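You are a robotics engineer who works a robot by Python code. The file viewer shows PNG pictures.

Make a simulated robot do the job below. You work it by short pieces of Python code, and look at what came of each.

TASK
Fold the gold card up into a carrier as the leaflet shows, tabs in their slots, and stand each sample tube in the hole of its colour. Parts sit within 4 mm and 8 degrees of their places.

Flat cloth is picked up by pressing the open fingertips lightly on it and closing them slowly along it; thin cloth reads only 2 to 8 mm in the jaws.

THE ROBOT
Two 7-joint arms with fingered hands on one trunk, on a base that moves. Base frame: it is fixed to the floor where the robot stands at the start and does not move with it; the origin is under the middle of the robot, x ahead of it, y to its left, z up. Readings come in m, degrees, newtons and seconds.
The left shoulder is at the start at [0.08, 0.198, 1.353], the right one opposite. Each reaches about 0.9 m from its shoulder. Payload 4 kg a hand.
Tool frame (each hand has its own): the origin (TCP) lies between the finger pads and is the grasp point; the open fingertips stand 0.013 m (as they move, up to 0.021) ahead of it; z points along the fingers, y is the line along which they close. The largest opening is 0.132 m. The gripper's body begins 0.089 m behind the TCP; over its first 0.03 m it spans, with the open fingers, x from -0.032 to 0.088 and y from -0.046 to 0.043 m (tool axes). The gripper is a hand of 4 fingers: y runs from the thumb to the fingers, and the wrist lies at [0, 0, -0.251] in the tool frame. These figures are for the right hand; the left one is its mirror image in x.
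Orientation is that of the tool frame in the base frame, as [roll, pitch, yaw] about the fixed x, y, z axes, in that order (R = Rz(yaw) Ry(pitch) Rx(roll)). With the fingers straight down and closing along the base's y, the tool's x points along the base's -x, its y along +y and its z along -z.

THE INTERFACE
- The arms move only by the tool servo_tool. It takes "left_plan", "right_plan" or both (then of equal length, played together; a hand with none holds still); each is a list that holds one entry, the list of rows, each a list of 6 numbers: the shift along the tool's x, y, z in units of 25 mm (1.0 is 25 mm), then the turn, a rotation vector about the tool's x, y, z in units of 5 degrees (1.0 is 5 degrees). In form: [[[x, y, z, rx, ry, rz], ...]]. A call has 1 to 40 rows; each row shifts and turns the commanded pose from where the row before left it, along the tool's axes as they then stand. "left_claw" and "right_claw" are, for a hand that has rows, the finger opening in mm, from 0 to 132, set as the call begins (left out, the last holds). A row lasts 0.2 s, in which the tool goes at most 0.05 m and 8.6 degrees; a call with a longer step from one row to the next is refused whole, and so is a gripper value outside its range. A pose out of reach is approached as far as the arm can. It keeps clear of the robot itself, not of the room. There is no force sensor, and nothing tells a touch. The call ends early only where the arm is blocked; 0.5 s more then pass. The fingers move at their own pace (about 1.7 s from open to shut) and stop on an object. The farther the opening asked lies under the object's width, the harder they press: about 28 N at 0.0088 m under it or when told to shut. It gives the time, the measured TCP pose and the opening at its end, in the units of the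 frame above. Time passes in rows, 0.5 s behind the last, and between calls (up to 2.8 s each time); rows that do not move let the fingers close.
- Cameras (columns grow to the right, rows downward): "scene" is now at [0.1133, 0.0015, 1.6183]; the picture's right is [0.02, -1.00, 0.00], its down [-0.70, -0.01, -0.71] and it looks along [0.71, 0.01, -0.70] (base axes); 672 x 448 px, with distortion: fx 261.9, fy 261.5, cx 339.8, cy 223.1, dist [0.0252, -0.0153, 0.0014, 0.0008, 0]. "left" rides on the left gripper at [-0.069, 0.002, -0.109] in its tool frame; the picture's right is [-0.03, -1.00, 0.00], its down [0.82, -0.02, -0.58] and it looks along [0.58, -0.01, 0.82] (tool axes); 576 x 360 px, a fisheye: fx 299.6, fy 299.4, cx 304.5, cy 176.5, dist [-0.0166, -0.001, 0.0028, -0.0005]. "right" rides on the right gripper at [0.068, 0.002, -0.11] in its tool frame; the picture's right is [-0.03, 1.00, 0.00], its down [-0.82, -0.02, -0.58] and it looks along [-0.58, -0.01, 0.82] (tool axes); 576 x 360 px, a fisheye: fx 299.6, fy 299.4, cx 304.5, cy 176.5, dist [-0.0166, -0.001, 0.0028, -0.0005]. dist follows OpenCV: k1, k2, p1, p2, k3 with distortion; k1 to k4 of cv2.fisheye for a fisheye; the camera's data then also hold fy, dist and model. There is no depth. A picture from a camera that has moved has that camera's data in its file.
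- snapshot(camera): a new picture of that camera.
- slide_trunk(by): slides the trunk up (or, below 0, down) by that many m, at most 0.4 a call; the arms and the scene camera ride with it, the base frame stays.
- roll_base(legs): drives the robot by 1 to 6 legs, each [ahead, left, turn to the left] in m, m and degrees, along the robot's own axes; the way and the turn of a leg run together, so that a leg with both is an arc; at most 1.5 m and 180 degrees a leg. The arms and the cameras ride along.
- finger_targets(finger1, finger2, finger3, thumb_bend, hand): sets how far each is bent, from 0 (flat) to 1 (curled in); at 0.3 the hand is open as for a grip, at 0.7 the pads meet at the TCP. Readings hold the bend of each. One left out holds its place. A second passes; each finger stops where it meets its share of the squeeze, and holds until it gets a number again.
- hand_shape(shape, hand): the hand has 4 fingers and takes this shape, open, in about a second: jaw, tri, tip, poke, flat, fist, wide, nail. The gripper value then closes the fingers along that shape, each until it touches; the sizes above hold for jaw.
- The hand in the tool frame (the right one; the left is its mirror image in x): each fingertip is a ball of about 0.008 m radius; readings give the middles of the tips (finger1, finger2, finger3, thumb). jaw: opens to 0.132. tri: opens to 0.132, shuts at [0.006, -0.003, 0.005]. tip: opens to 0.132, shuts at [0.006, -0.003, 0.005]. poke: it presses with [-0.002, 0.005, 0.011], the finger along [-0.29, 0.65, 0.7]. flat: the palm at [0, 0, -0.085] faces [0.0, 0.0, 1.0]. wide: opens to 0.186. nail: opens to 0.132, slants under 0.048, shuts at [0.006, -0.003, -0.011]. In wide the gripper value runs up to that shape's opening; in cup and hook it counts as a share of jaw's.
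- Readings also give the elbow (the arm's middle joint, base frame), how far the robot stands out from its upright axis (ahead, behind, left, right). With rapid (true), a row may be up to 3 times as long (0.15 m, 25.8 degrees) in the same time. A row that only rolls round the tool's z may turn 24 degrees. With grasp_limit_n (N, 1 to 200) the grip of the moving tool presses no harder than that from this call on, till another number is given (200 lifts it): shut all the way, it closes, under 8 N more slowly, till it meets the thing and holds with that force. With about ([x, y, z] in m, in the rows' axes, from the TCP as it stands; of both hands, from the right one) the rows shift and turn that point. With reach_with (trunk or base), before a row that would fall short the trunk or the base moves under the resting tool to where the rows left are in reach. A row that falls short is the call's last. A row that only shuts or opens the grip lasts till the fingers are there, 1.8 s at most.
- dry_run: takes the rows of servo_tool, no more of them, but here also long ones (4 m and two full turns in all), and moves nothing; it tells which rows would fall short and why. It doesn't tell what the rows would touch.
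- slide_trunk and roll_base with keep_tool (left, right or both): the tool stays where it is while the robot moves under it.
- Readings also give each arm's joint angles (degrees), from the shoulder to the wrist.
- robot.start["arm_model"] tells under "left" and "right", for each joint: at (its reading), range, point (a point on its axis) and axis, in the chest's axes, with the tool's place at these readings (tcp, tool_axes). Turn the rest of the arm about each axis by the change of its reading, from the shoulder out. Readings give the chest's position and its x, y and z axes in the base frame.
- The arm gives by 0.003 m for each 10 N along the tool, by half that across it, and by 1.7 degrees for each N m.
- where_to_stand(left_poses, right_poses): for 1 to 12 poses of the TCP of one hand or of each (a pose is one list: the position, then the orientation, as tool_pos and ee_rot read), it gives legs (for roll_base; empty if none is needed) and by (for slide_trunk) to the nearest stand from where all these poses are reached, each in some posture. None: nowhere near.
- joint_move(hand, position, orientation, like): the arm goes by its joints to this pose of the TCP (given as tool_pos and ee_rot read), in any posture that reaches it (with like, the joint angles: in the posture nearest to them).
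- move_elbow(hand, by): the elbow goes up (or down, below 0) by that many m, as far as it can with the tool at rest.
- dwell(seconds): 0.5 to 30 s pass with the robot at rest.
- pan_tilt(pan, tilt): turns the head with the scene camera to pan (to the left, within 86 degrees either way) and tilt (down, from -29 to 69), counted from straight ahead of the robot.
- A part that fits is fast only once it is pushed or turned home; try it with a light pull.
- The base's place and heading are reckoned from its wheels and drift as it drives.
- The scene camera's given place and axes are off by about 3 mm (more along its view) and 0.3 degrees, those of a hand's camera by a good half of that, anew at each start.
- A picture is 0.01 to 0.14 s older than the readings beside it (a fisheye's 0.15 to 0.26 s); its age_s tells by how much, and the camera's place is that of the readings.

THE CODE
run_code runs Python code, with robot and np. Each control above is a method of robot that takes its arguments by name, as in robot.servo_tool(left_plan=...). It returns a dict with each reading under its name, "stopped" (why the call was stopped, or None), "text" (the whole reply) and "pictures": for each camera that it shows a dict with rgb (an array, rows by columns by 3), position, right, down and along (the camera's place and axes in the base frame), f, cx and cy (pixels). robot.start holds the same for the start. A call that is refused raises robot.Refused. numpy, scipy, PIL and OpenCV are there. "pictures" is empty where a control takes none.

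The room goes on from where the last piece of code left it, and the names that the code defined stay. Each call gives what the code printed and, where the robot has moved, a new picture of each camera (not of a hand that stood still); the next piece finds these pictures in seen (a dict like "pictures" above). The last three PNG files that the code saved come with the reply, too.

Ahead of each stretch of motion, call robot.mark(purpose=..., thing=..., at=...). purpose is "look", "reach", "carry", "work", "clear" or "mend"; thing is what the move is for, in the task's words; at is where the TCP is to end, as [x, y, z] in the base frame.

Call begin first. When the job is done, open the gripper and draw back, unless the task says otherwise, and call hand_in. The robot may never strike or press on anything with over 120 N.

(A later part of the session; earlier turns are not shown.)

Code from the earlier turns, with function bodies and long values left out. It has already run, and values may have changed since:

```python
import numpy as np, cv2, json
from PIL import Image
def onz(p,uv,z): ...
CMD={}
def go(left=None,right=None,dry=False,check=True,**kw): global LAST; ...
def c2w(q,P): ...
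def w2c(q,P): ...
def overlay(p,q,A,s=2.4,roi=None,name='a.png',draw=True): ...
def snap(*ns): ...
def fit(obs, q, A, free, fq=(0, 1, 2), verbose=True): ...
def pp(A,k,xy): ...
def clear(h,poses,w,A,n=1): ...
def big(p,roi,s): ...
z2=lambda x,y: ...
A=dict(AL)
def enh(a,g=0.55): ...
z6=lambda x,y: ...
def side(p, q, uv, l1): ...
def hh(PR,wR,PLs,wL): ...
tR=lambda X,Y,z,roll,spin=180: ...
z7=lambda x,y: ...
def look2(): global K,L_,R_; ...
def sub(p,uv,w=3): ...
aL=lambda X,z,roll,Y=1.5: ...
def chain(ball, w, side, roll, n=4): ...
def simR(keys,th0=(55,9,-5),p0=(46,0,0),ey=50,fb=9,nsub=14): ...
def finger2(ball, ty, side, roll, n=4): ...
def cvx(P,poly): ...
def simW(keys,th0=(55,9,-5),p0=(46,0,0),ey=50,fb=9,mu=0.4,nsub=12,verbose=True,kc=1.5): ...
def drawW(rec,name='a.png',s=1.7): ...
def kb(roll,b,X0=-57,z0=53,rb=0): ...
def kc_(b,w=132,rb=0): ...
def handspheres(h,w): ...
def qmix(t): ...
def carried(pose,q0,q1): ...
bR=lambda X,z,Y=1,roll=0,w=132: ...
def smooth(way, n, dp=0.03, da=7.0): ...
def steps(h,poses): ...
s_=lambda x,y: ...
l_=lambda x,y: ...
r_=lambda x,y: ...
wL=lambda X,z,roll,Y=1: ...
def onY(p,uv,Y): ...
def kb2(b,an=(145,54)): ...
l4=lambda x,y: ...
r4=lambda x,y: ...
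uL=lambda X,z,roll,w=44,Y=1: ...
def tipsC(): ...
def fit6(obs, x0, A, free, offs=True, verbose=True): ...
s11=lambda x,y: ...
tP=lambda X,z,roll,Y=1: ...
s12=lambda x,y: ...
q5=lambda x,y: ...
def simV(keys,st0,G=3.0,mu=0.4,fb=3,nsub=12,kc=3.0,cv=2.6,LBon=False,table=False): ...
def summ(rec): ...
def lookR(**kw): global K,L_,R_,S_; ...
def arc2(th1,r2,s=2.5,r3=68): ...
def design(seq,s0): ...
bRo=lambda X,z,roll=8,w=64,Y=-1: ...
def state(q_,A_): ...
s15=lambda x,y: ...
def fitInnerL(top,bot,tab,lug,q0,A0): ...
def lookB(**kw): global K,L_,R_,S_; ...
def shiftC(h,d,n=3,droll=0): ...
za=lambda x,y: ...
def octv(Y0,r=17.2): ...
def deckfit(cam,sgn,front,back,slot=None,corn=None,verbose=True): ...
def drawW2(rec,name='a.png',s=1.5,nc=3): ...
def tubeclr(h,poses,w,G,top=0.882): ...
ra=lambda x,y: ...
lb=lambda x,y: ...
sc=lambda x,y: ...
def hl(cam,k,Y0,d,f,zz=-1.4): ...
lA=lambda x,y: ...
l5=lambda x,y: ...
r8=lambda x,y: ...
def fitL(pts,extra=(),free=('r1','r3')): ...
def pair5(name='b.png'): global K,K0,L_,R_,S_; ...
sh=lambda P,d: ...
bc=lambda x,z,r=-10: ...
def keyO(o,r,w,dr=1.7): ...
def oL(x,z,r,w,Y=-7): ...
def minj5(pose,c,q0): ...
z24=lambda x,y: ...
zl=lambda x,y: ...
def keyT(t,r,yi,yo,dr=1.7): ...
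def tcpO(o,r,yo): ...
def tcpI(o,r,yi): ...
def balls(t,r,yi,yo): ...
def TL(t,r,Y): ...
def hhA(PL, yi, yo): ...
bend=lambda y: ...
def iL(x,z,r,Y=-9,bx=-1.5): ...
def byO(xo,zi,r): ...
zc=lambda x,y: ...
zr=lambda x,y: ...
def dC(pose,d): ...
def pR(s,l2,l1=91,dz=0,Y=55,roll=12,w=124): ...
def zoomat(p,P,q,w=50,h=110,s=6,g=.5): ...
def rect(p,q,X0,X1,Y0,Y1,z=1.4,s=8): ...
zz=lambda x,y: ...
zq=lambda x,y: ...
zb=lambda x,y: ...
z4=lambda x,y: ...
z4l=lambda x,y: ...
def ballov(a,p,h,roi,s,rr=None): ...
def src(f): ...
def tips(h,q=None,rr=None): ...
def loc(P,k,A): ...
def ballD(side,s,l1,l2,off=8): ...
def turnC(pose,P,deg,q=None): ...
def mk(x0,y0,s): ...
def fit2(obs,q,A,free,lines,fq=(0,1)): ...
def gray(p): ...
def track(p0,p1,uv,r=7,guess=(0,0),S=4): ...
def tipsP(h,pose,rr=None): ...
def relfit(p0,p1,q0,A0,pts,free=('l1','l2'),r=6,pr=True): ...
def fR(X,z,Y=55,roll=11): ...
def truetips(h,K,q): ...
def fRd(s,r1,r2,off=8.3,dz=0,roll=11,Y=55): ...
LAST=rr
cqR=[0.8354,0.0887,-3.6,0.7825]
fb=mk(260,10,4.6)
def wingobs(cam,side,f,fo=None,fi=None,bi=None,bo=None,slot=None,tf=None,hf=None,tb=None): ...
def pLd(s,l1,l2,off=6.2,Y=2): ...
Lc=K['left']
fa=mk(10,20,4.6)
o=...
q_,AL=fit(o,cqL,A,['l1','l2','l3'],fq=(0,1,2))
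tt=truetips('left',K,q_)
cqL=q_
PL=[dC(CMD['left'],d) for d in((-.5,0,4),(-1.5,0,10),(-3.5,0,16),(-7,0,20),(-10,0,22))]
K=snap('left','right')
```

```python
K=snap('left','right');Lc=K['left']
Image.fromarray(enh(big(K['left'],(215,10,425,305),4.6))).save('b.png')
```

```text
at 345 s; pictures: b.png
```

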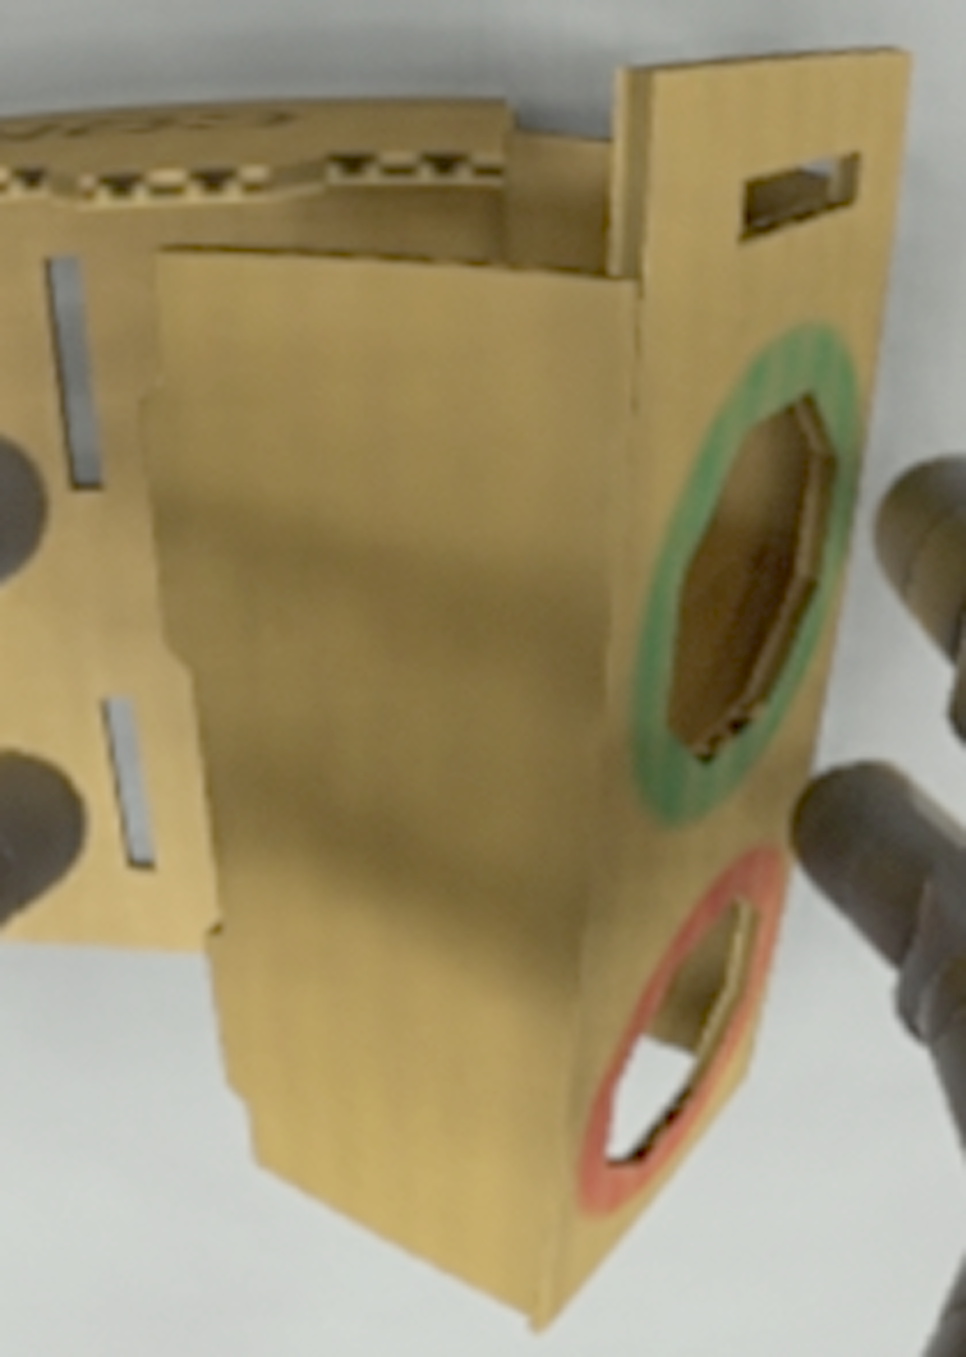

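```python
fb=mk(215,10,4.6)
o=wingobs(Lc,'l',fb,(912,53),(654,73),(541,1331),(748,1080),[(745,183),(862,150),(854,203),(739,243)],(158,252),(636,285),(256,1162))
o+=[(Lc,'base',(-21.8,-46.5,1.2),fb(43,258)),(Lc,'base',(-26.2,-46.5,1.2),fb(80,256)),(Lc,'base',(-21.8,-15.5,1.2),fb(71,492)),(Lc,'base',(-26.2,-15.5,1.2),fb(103,491)),(Lc,'base',(-21.8,15.5,1.2),fb(101,699)),(Lc,'base',(-26.2,15.5,1.2),fb(132,698)),(Lc,'base',(-21.8,46.5,1.2),fb(127,870)),(Lc,'base',(-26.2,46.5,1.2),fb(157,869)),(Lc,'e',(43,-77,1.2),fb(501,184))]
q_,AL=fit(o,cqL,A,['l1','l2','l3'],fq=(0,1,2))
tt=truetips('left',K,q_);print(tt.round(1))
for uv,i in((fb(865,835),2),(fb(957,537),3),(fb(-36,512),0),(fb(10,823),1)): b=w2c(q_,onz(Lc,uv,c2w(q_,tt[i])[0][2]));print(i,b.round(1),loc(b,'l2',AL).round(1))
for k,xy in(('l2',(0,0)),('l3',(0,0)),('l3',(46.5,0))): print(pp(AL,k,xy).round(1))
print(LAST['left_bend'],LAST['right_bend'],np.array(LAST['right_fingertips'][0])*1000)
overlay(K['right'],cqR,dict(AL),s=5.6,roi=(330,0,576,150),name='a.png');
```

```text
[ 0.8332  0.0908 -2.267   0.7825] {'e': 89.0, 'r1': 91.5, 'r2': 86.0, 'r3': 81.0, 'l1': 31.0, 'l2': 91.7, 'l3': 87.5} res [[0.0, -1.2], [1.3, -0.3], [0.7, 0.9], [-0.5, -2.9], [-0.0, 2.0], [-1.0, -1.0], [-0.5, -2.1], [-0.1, -0.0], [-1.0, 0.1], [-0.3, -0.1], [0.1, 0.6], [0.7, 1.5], [0.1, 1.5], [0.3, 0.2], [0.3, 0.4], [-0.2, -1.2], [-0.4, -0.9], [0.1, -1.5], [-0.5, -1.0], [1.3, 1.7]]
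[[ -25.8  -35.6   48.8]
 [ -24.2   -0.2   49.1]
 [-118.5    2.9   40.5]
 [-118.1  -32.4   42.3]]
2 [[-119.2    5.5   40.5]] [[12.6  5.5 13.1]]
3 [[-121.4  -32.4   42.3]] [[ 12.9 -32.4  16. ]]
0 [[-27.3 -35.1  48.8]] [[ 69.2 -35.1 -59.8]]
1 [[-25.8   1.4  49.1]] [[ 70.3   1.4 -60.8]]
[[-115.     0.    22.8]]
[[-86.   0.  68.]]
[[-45.8   0.   44.6]]
[0.49, 0.49, 0.43, 0.45] [0.25, 0.3, 0.3, 0.3] [17.7 80.1  2.8]
at 345 s; pictures: a.png
```

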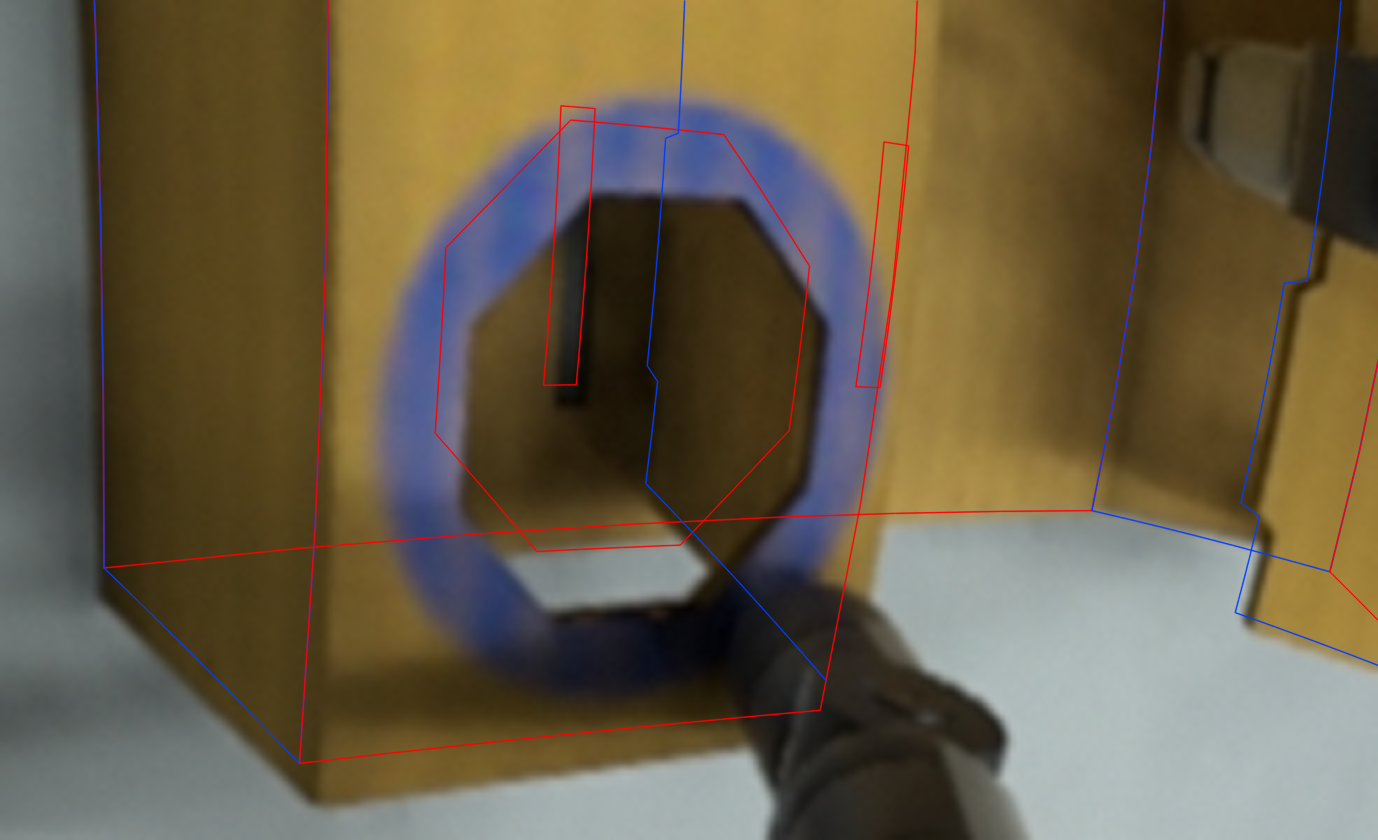

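```python
cqL=q_;cq=cqL;A.update(l1=31,l2=91.7,l3=85.5)
b0=np.array([-120.3,4,40.8]);C0=turnC(CMD['left'],b0,1.5)
def pB(X,z,Y=4): return dC(C0,np.array([X,Y,z])-b0)
keys=[(-126,37),(-128,28),(-125.5,19.5),(-120,24),(-114.4,29),(-108,32.5),(-100.8,32.5),(-95.5,30.5)]
ang=[31,31,31,40,50,60,70,76]
PL=[pB(*k) for k in keys];steps('left',PL)
clear('left',PL,77.5,[dict(A,l1=a) for a in ang],n=3)
hh([CMD['right']]*8,132,PL,78)
robot.mark(purpose='work',thing='left side wall and deck: fold up onto the end wall tab',at=PL[-1][0].tolist())
go(left=PL)
print(tips('left').round(1),LAST['left_bend'],LAST['right_bend'])
K=snap('left','right');A.update(l1=76,l2=90)
overlay(K['left'],cqL,A,name='a.png');
```

```text
left mm [7, 9, 9, 7, 8, 7, 7, 6] deg [1.5, 0.0, 0.0, 0.0, 0.0, 0.0, 0.0, 0.0]
0:f3.0/l2 2,th.0/l2 3,f1.0/l3 13 | 1:f3.0/l2 -1,th.0/l2 -1,f1.1/l3 11 | 2:f3.0/l2 -8,th.0/l2 -8,f1.3/l3 13 | 3:th.0/l1 -8,f3.0/l2 -8,th.1/l2 -6 | 4:th.0/l1 -8,f3.0/l1 -8,f3.1/l2 -6 | 5:th.0/l1 -8,f3.0/l1 -8,th.1/l2 -6 | 6:th.1/l2 -9,f3.1/l2 -9,th.0/l1 -7 | 7:th.1/l1 -9,f3.1/l1 -8,th.2/l2 -8
0:f1.0/f2.2 66 | 1:f1.0/f2.3 67 | 2:f1.0/f2.4 64 | 3:f1.0/f2.4 60 | 4:f1.0/f2.3 57 | 5:f1.0/f2.2 52 | 6:f1.0/f2.2 48 | 7:f1.0/f2.2 44
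t 346.9 stopped None
  left pos [ 1.2113 -0.5346  0.8256] err mm [-2.1  1.8  0.9] deg [-0. -0.  0.] w 0.0786 q [-14.6, -4.0, 48.4, 68.0, 126.2, 145.2, 45.5]
  right pos [ 1.3901 -0.5383  0.823 ] err mm [-0.1  3.   2.8] deg [0.4 0.6 0.1] w 0.1391 q [-6.9, 19.5, 19.7, 72.6, 138.5, 139.4, 53.5]
NOTE ["left joints allow a turn about the tool's z of: [230.0, -140.0]"]
[[  0.  -33.9  40.9]
 [  0.6   1.5  41.2]
 [-92.2   2.1  32.8]
 [-92.4 -33.5  34.6]] [0.49, 0.49, 0.44, 0.45] [0.25, 0.3, 0.3, 0.3]
at 347 s; pictures: scene, left, a.png
```

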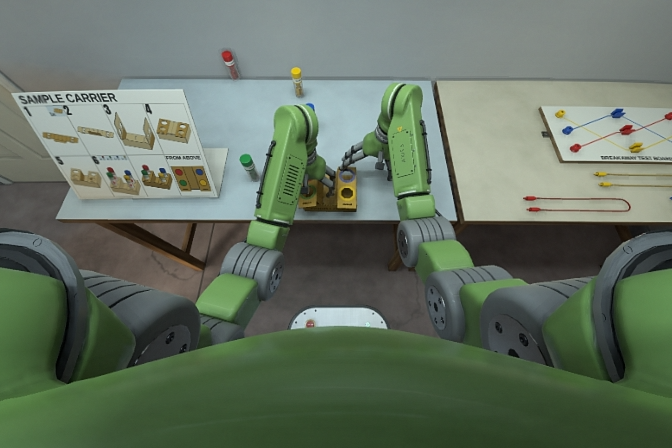

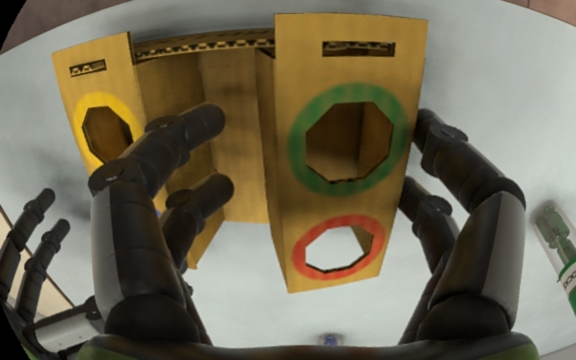

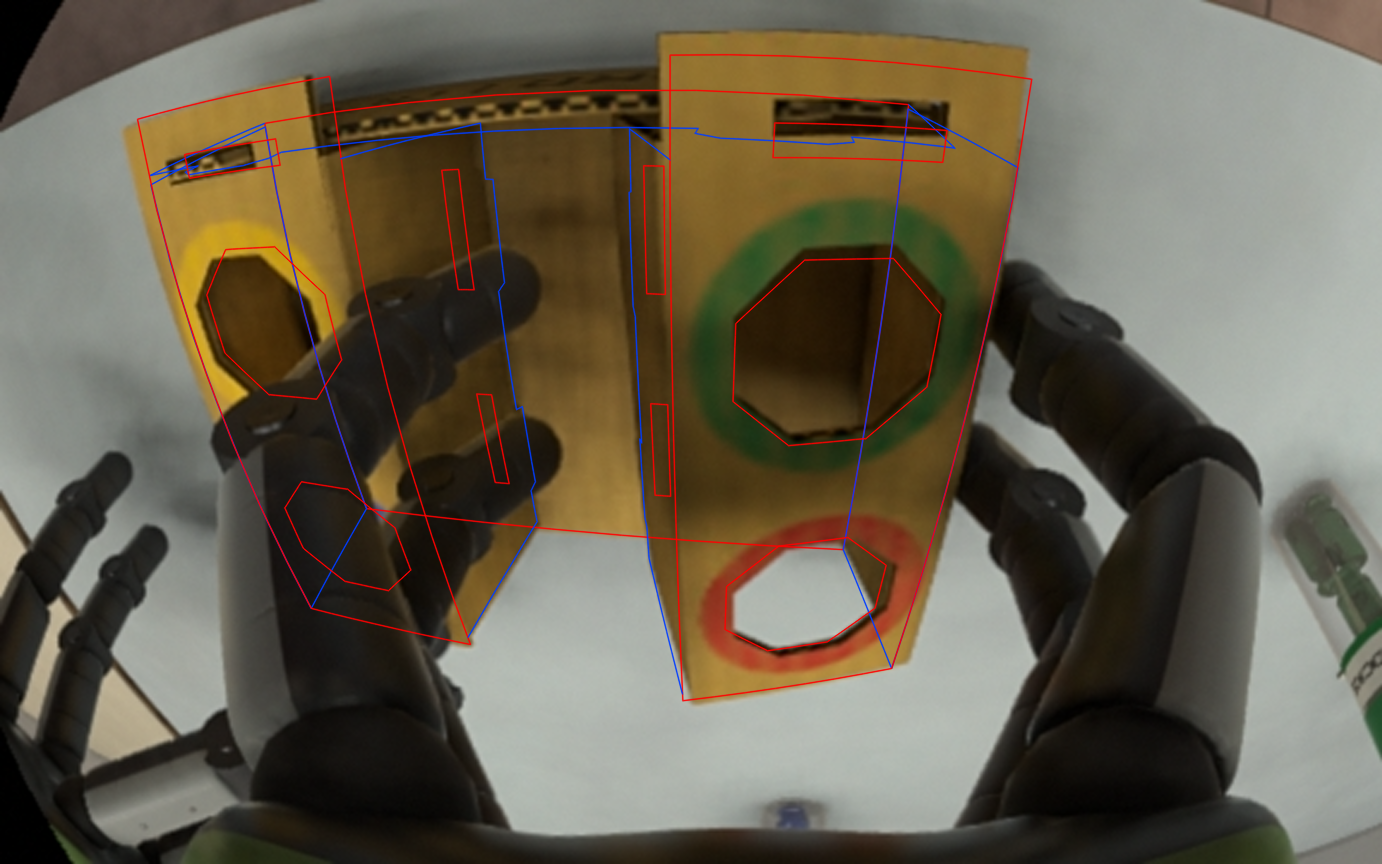

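```python
K=snap('left','right');Lc=K['left']
Image.fromarray(enh(big(K['left'],(235,0,445,300),4.6))).save('b.png')
Image.fromarray(enh(big(K['left'],(40,20,260,280),4.6))).save('a.png')
```

```text
at 347 s; pictures: b.png, a.png
```

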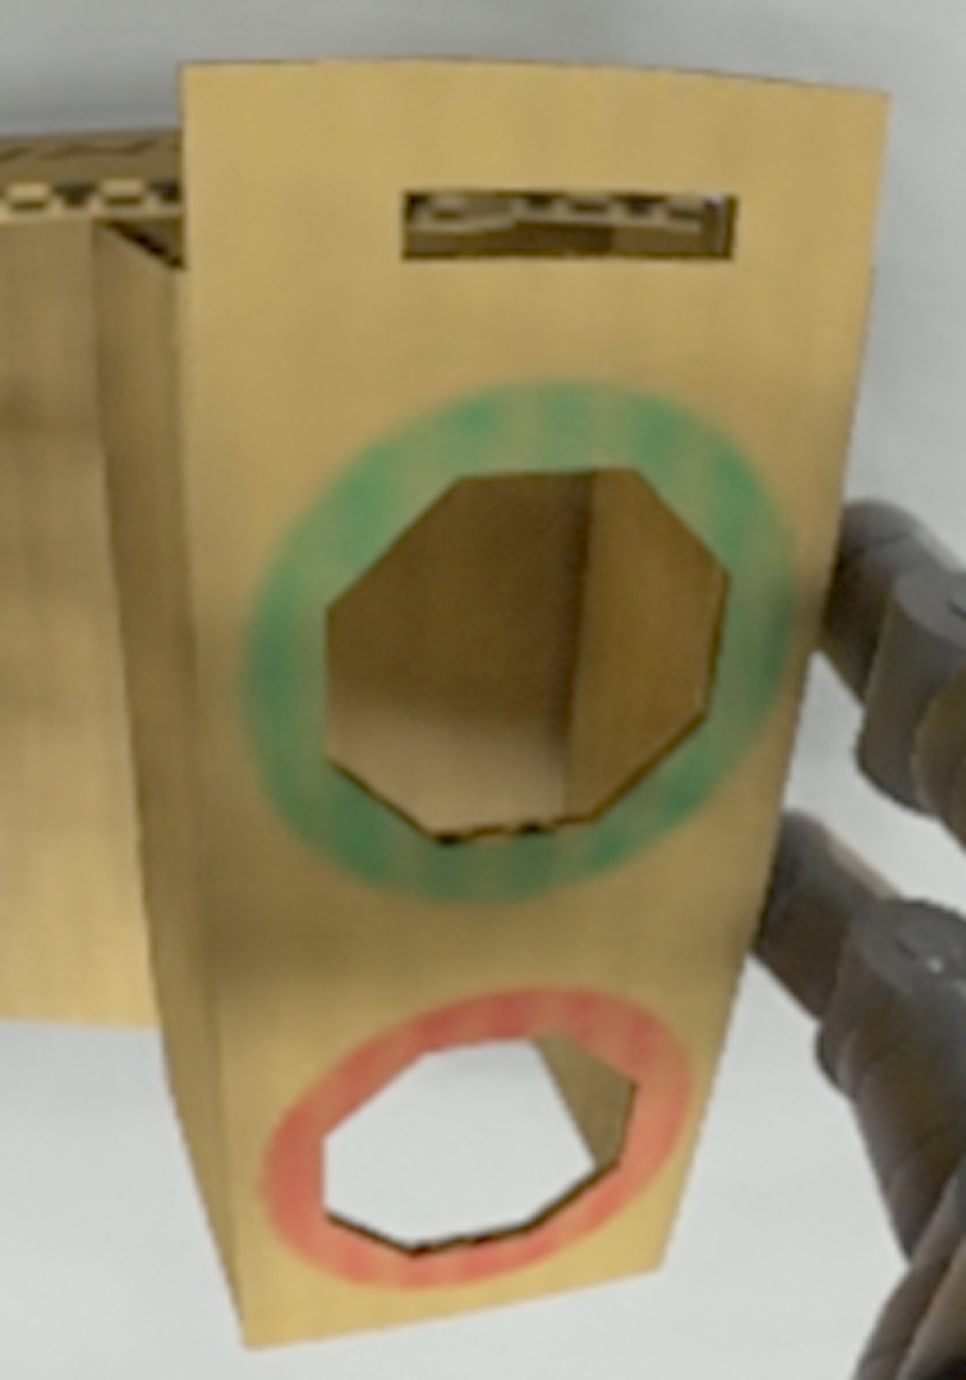

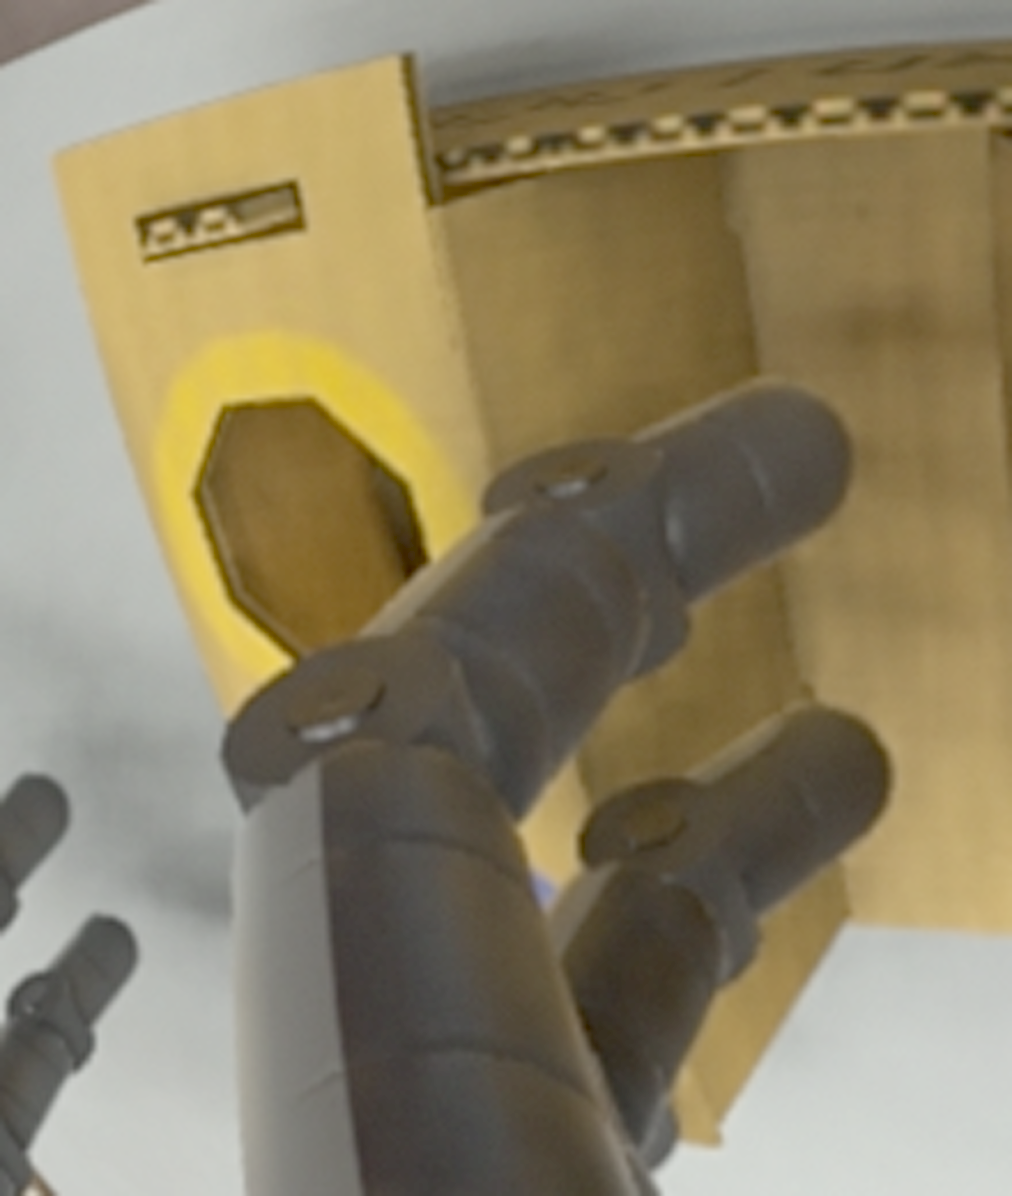

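```python
fb=mk(235,0,4.6);fa=mk(40,20,4.6)
o=wingobs(Lc,'l',fb,(890,96),(181,67),(247,1350),(661,1266),[(403,190),(739,194),(733,260),(401,263)],(94,223),None,None)
o+=wingobs(Lc,'r',fa,(52,157),(399,55),(718,1146),None,[(298,181),(134,217),(144,263),(305,230)],None,None,None)
ln=[(Lc,'base',(-77,63.5,1.2),(77,63.5,1.2),fa(*p)) for p in((860,925),(1005,937))]
q_,AL=fit2(o,cqL,dict(A,r1=91,r2=86.5),['l1','l2','l3','r1'],ln,fq=(0,1,2))
tt=truetips('left',K,q_);print(tt.round(1))
for uv,i in((fa(769,463),0),(fa(817,777),1)): b=w2c(q_,onz(Lc,uv,c2w(q_,tt[i])[0][2]));print(i,b.round(1))
for k,xy in(('l2',(0,0)),('l3',(0,0)),('l3',(46.5,0)),('r3',(46.5,0))): print(pp(AL,k,xy).round(1))
```

```text
[ 0.8346  0.089  -0.3847  0.7825] {'e': 89.0, 'r1': 90.5, 'r2': 86.5, 'r3': 81.0, 'l1': 72.3, 'l2': 91.4, 'l3': 85.9} res [[2.9, -0.1], [-0.4, -0.1], [1.1, 0.0], [1.5, -1.0], [0.1, 1.0], [-0.3, 0.7], [-0.7, 0.9], [-0.7, 0.2], [-0.1, -0.2], [-2.1, -0.2], [-0.2, -0.2], [-0.5, 0.5], [0.0, -0.3], [0.1, 0.0], [0.2, -0.3], [0.7, -0.1], [-1.1, 0.0], [-1.7, 0.0]]
[[ -2.7 -32.7  39.8]
 [ -1.    2.7  40.1]
 [-93.7   6.3  31.7]
 [-95.  -29.2  33.5]]
0 [[ -4.3 -32.6  39.8]]
1 [[-3.   4.2 40.1]]
[[-90.5   0.   42.2]]
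[[-39.    0.   57.3]]
[[-22.7   0.   13.7]]
[[13.3  0.   1.6]]
at 347 s; pictures: none, as the robot has not moved
```

```python
cqL=q_;cqR=[q_[0]+.0035,q_[1]-.0006,q_[2]+.3,q_[3]];A.update(l1=72.3,l2=91.4,l3=85,r1=90.5,r2=86.5)
cq=cqR;PR=[dC(CMD['right'],(0,0,z)) for z in(-2,-3.5)]
cq=cqL
b0=np.array([-96.7,6.3,31.7])
PL=[dC(turnC(CMD['left'],b0,1.5*t),d) for t,d in((.3,(0.5,0,0)),(.6,(3.5,0,.5)),(.9,(7,0,.5)),(1,(10.5,0,0)),(1,(12.8,0,0)))]
go(left=PL,right=PR)
print(tips('left').round(1),LAST['left_bend'],LAST['right_bend'])
K=snap('left','right');A.update(l1=91,l2=86.5)
overlay(K['left'],cqL,A,name='a.png');overlay(K['right'],cqR,A,s=5.6,roi=(330,0,576,150),name='b.png');
```

```text
t 348.4 stopped None
  left pos [ 1.2252 -0.5418  0.8232] err mm [-0.7 -0.6 -1.5] deg [-0.3  0.3  0.2] w 0.077 q [-16.3, -2.3, 46.8, 67.7, 126.4, 144.9, 49.1]
  right pos [ 1.3905 -0.5389  0.8206] err mm [0.3 2.4 3.9] deg [0.8 0.8 0.2] w 0.1407 q [-6.7, 19.6, 19.3, 72.7, 139.4, 138.7, 53.9]
NOTE ["left joints allow a turn about the tool's z of: [240.0, -130.0]", "right joints allow a turn about the tool's z of: [120.0, -230.0]"]
[[ 13.6 -31.   38.5]
 [ 14.3   4.4  38.6]
 [-78.    4.4  31.5]
 [-78.1 -30.4  33.6]] [0.49, 0.49, 0.45, 0.47] [0.23, 0.3, 0.3, 0.3]
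at 348 s; pictures: scene, left, a.png, b.png
```

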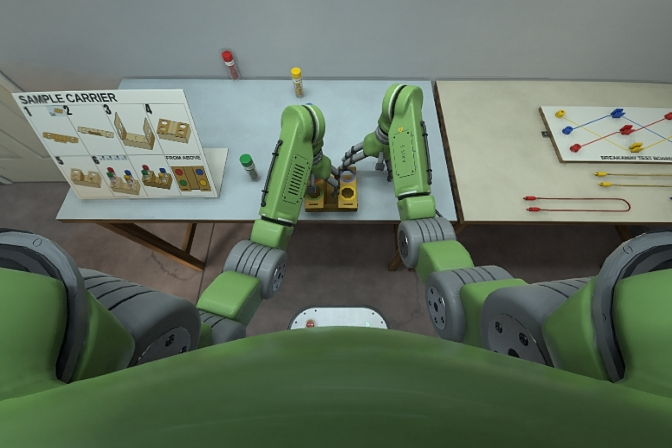

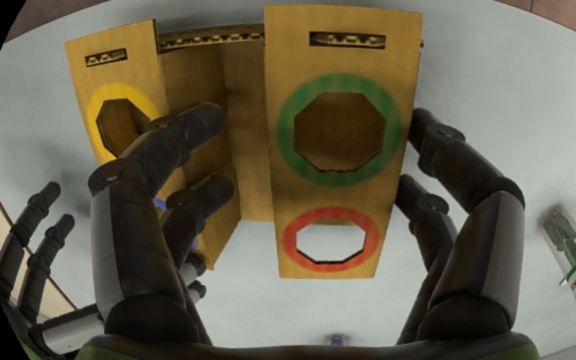

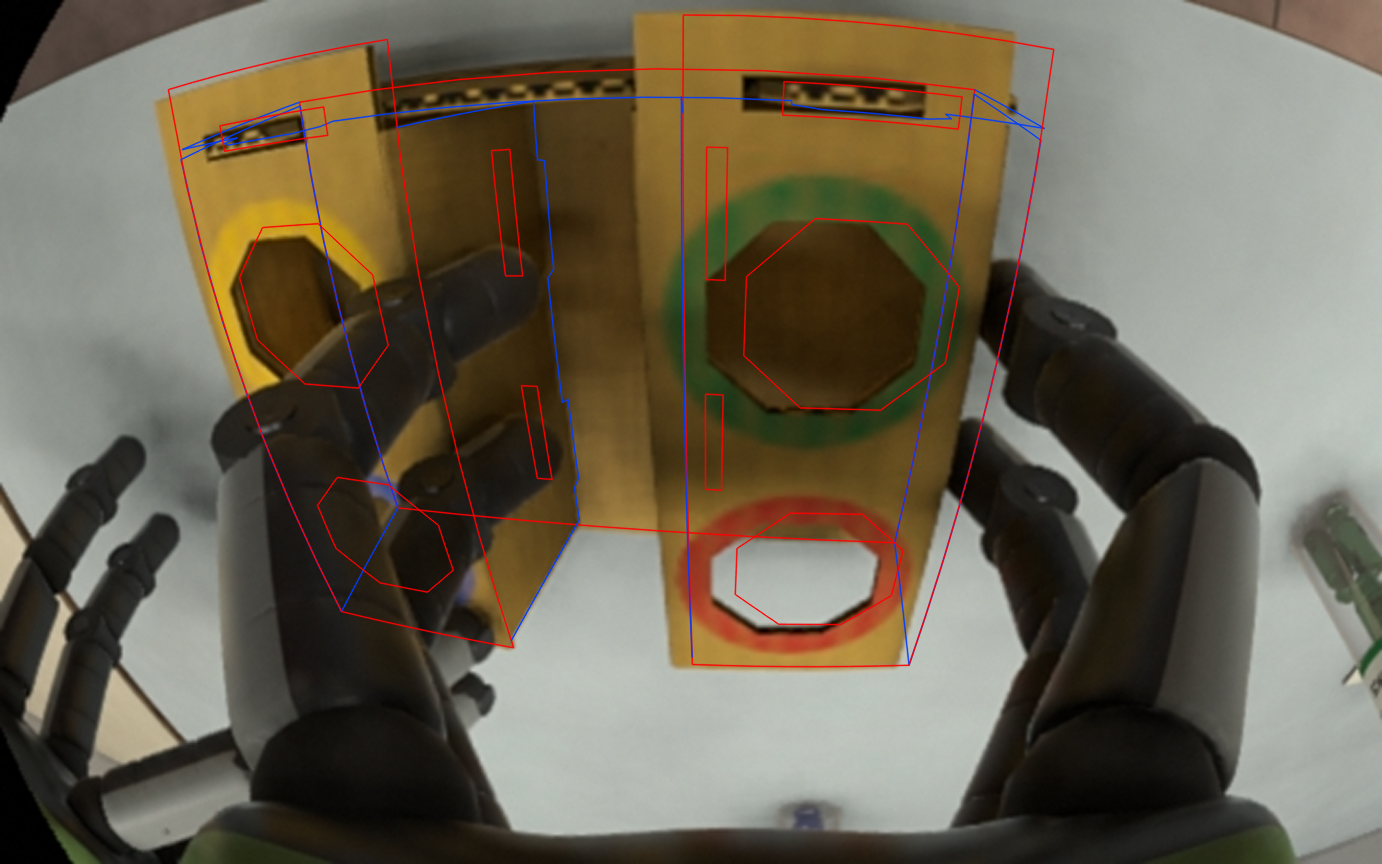

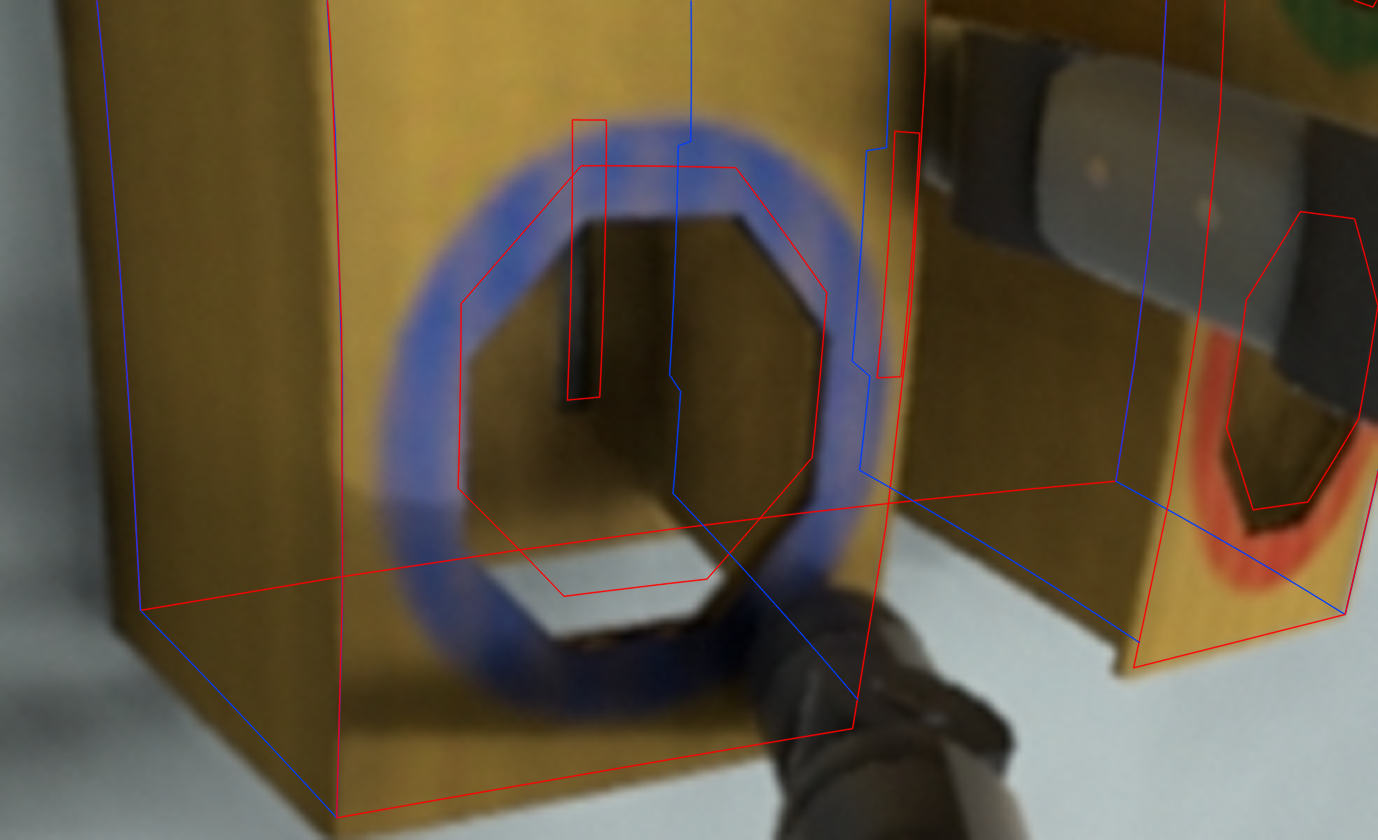

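```python
K=snap('scene','left','right');Lc=K['left']
Image.fromarray(enh(big(K['left'],(225,0,435,300),4.6))).save('b.png')
Image.fromarray(enh(big(K['left'],(50,10,270,280),4.6))).save('a.png')
Image.fromarray(enh(big(K['scene'],(295,150,370,220),14))).save('c.png')
```

```text
at 348 s; pictures: b.png, a.png, c.png
```

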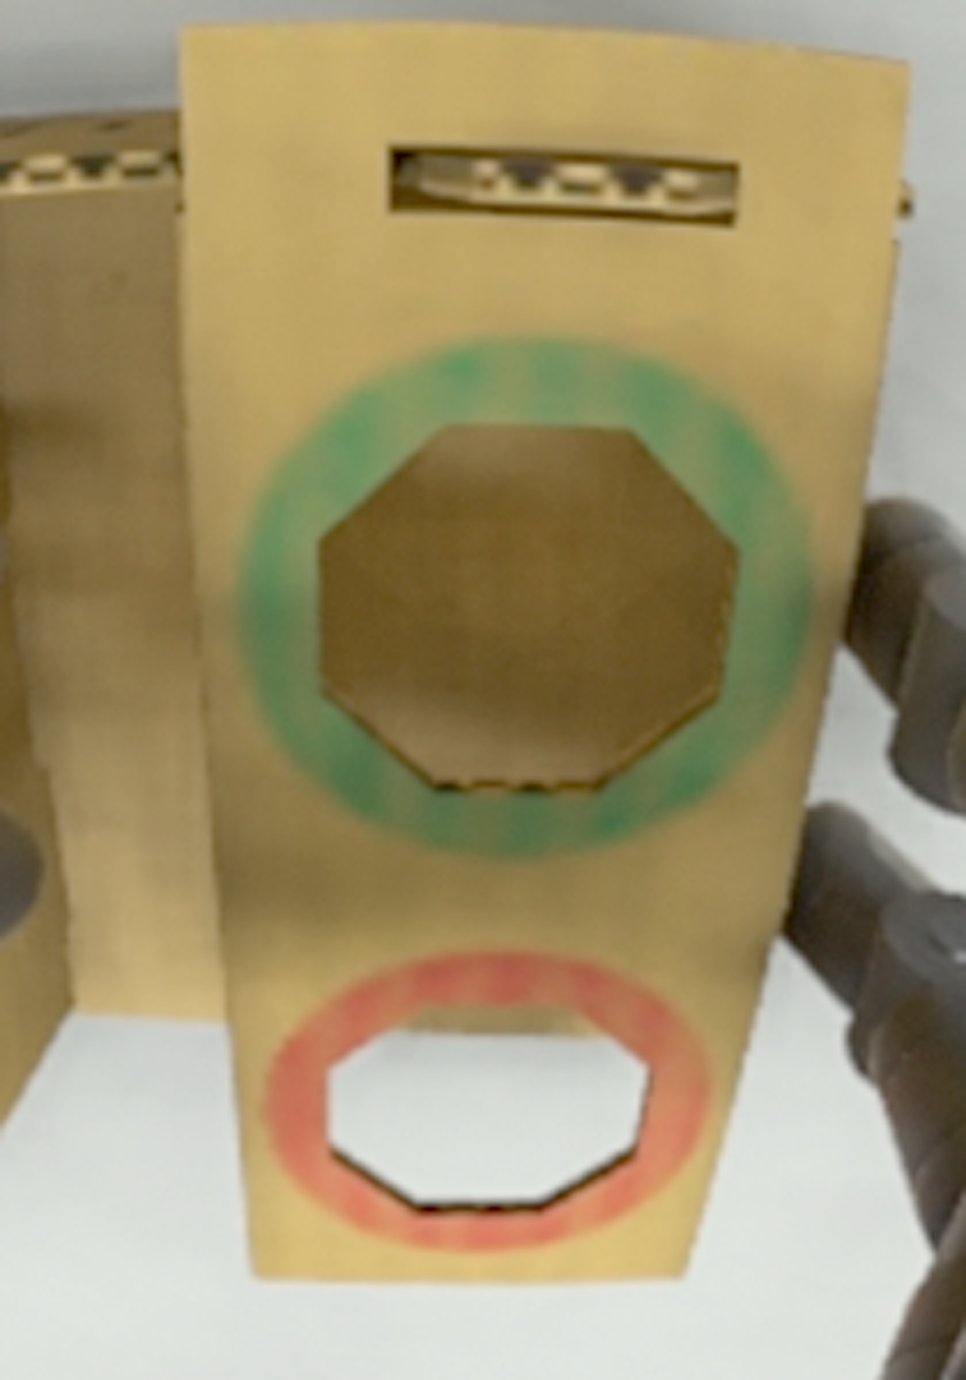

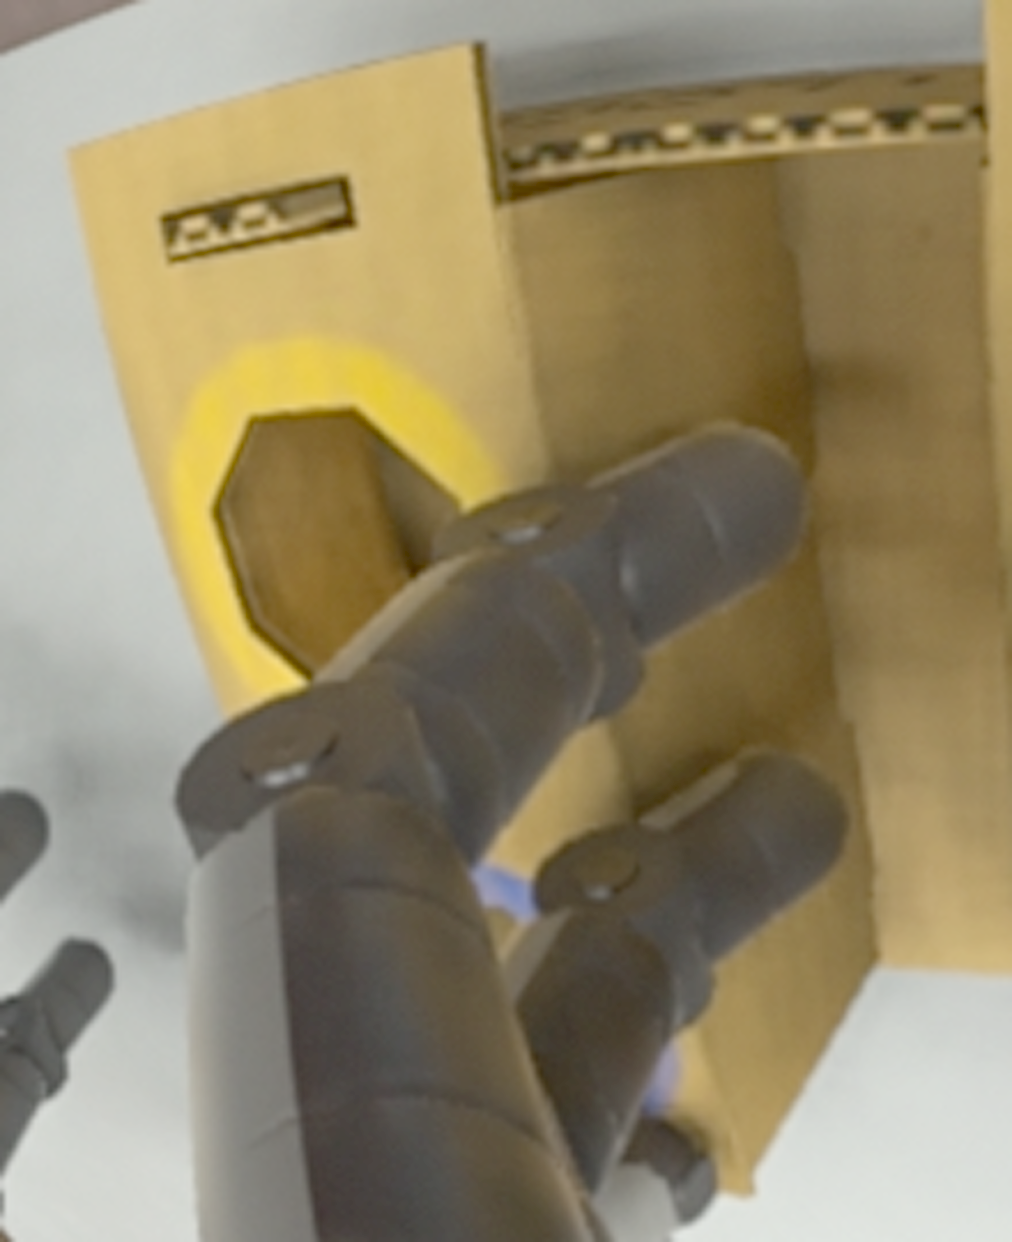

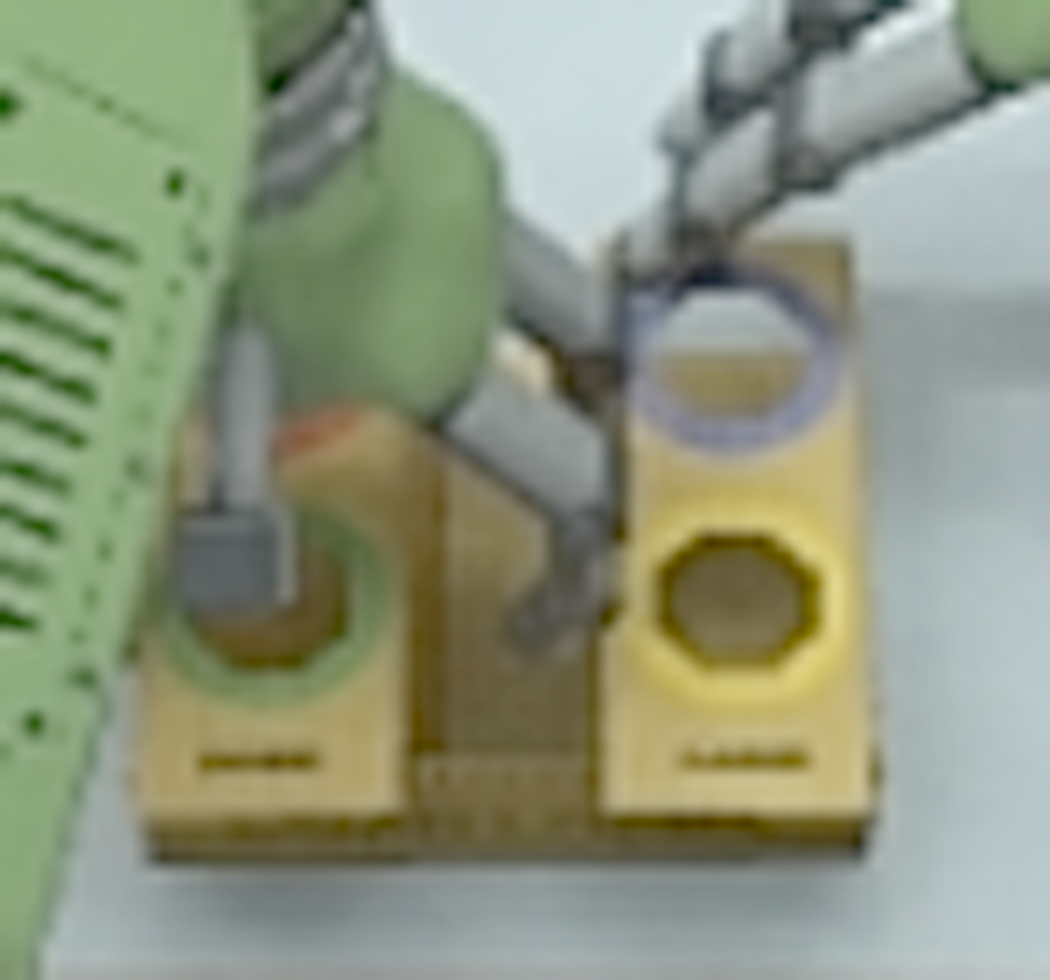

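```python
fb=mk(225,0,4.6);fa=mk(50,10,4.6)
o=wingobs(Lc,'l',fb,(911,64),(180,27),(252,1279),(684,1279),[(389,146),(741,161),(736,227),(390,212)],None,None,None)
o+=wingobs(Lc,'r',fa,(67,152),(472,43),(752,1196),None,[(348,174),(160,214),(168,264),(356,226)],None,None,(879,958))
o+=[(Lc,'e',(43,-77,1.2),fb(914,216))]
ln=[(Lc,'base',(-77,63.5,1.2),(77,63.5,1.2),p) for p in(fa(885,967),fb(220,1022),fb(420,1033),fb(580,1036))]
q_,AL=fit2(o,cqL,dict(A,r1=91,r2=86.5),['l1','l2','r1','r3'],ln,fq=(0,1,2))
tt=truetips('left',K,q_);print(tt.round(1))
for uv,i in((fa(725,506),0),(fa(775,822),1)): b=w2c(q_,onz(Lc,uv,c2w(q_,tt[i])[0][2]));print(i,b.round(1))
for k,xy in(('l2',(0,0)),('l3',(0,0)),('l3',(46.5,0)),('r3',(46.5,0))): print(pp(AL,k,xy).round(1))
print(np.array(LAST['left_fingertips'])*1000)
overlay(K['scene'],q_,AL,s=14,roi=(295,150,370,220),name='c.png');
```

```text
[0.838  0.0889 0.7002 0.7825] {'e': 89.0, 'r1': 91.1, 'r2': 86.5, 'r3': 79.7, 'l1': 92.6, 'l2': 84.4, 'l3': 85.0} res [[4.4, 0.5], [-0.6, -0.4], [1.3, 0.0], [1.8, -1.0], [-0.3, 0.0], [-0.3, 0.5], [-0.4, -0.0], [-0.6, -0.2], [-2.7, -0.2], [0.1, -0.5], [-1.1, 0.7], [0.2, -1.9], [0.3, -0.1], [-0.4, 0.3], [-0.0, -0.2], [0.5, 0.3], [0.2, 3.9], [-0.1, 0.0], [-0.2, 0.0], [-0.6, 0.0], [-0.1, 0.0]]
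[[  9.9 -29.9  38.4]
 [ 11.2   5.5  38.5]
 [-81.1   7.3  31.4]
 [-81.8 -27.6  33.5]]
0 [[  8.1 -30.1  38.4]]
1 [[ 8.9  6.9 38.5]]
[[-75.    0.   44.3]]
[[-21.4   0.   47.1]]
[[-14.9   0.    1. ]]
[[12.2  0.   1.1]]
[[-17.4  42.2   5.2]
 [ 18.   42.7   4.9]
 [ 17.5 -49.9   5.7]
 [-17.4 -49.6   3.9]]
at 348 s; pictures: c.png
```

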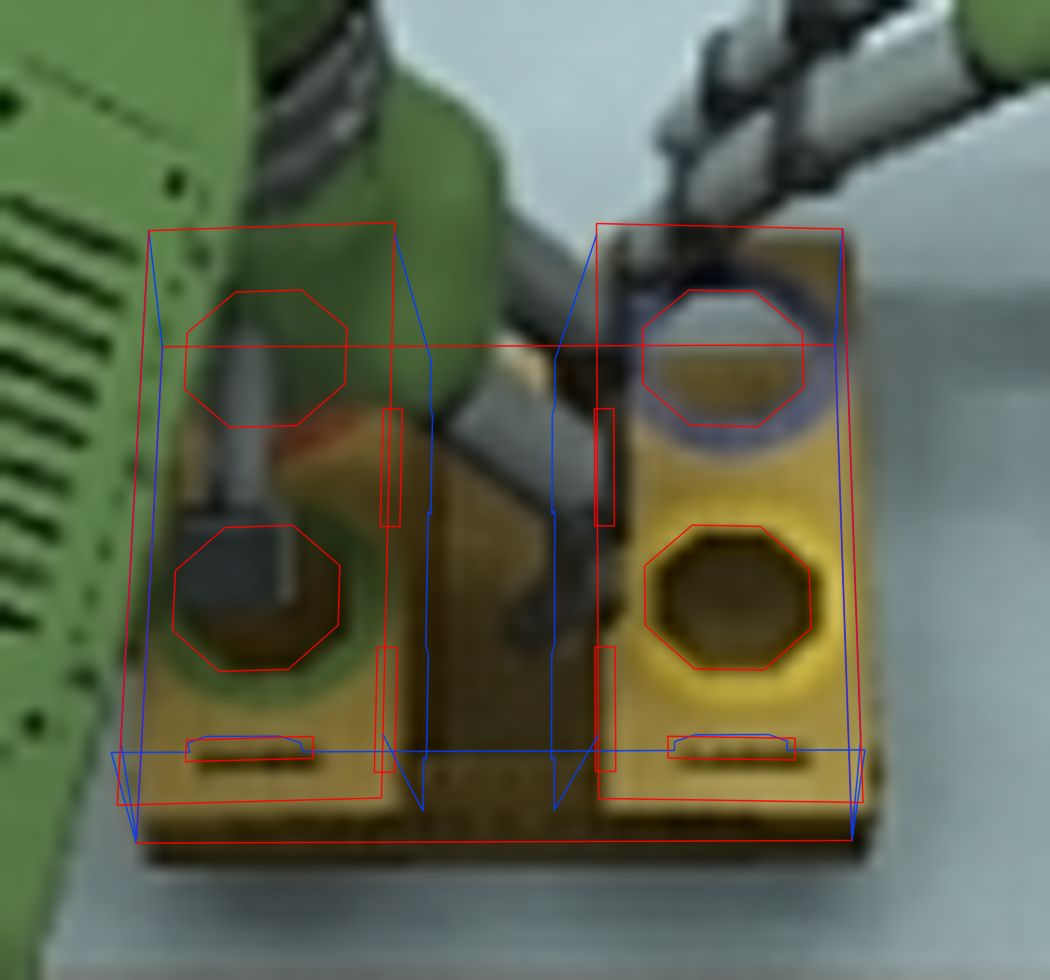

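```python
cqL=q_;cqR=[q_[0]+.0035,q_[1]-.0006,q_[2]+.3,q_[3]];A.update(l1=92.6,l2=84.4,l3=85,r1=91,r2=86.5,r3=80);cq=cqL
robot.mark(purpose='work',thing='left inner wall: tabs into the base slots',at=dC(CMD['left'],(-9,0,-18))[0].tolist())
rr=robot.finger_targets(finger1=0.59,finger2=0.59,hand='left');LAST=rr
ft=np.array(LAST['left_fingertips'])*1000;print(ft,LAST['left_bend'])
K=snap('left','right');Lc=K['left']
tt=truetips('left',K,cqL);print(tt.round(1))
Image.fromarray(enh(big(K['left'],(150,0,435,300),3.6))).save('b.png')
```

```text
[[-18.   27.3   4.9]
 [ 17.5  28.1   5.7]
 [ 17.5 -49.9   5.7]
 [-18.2 -51.5   3.8]] [0.59, 0.57, 0.45, 0.45]
[[ -7.  -30.1  38.8]
 [ -5.2   5.3  38. ]
 [-83.    7.3  32.7]
 [-85.6 -28.4  34.5]]
at 350 s; pictures: scene, left, b.png
```

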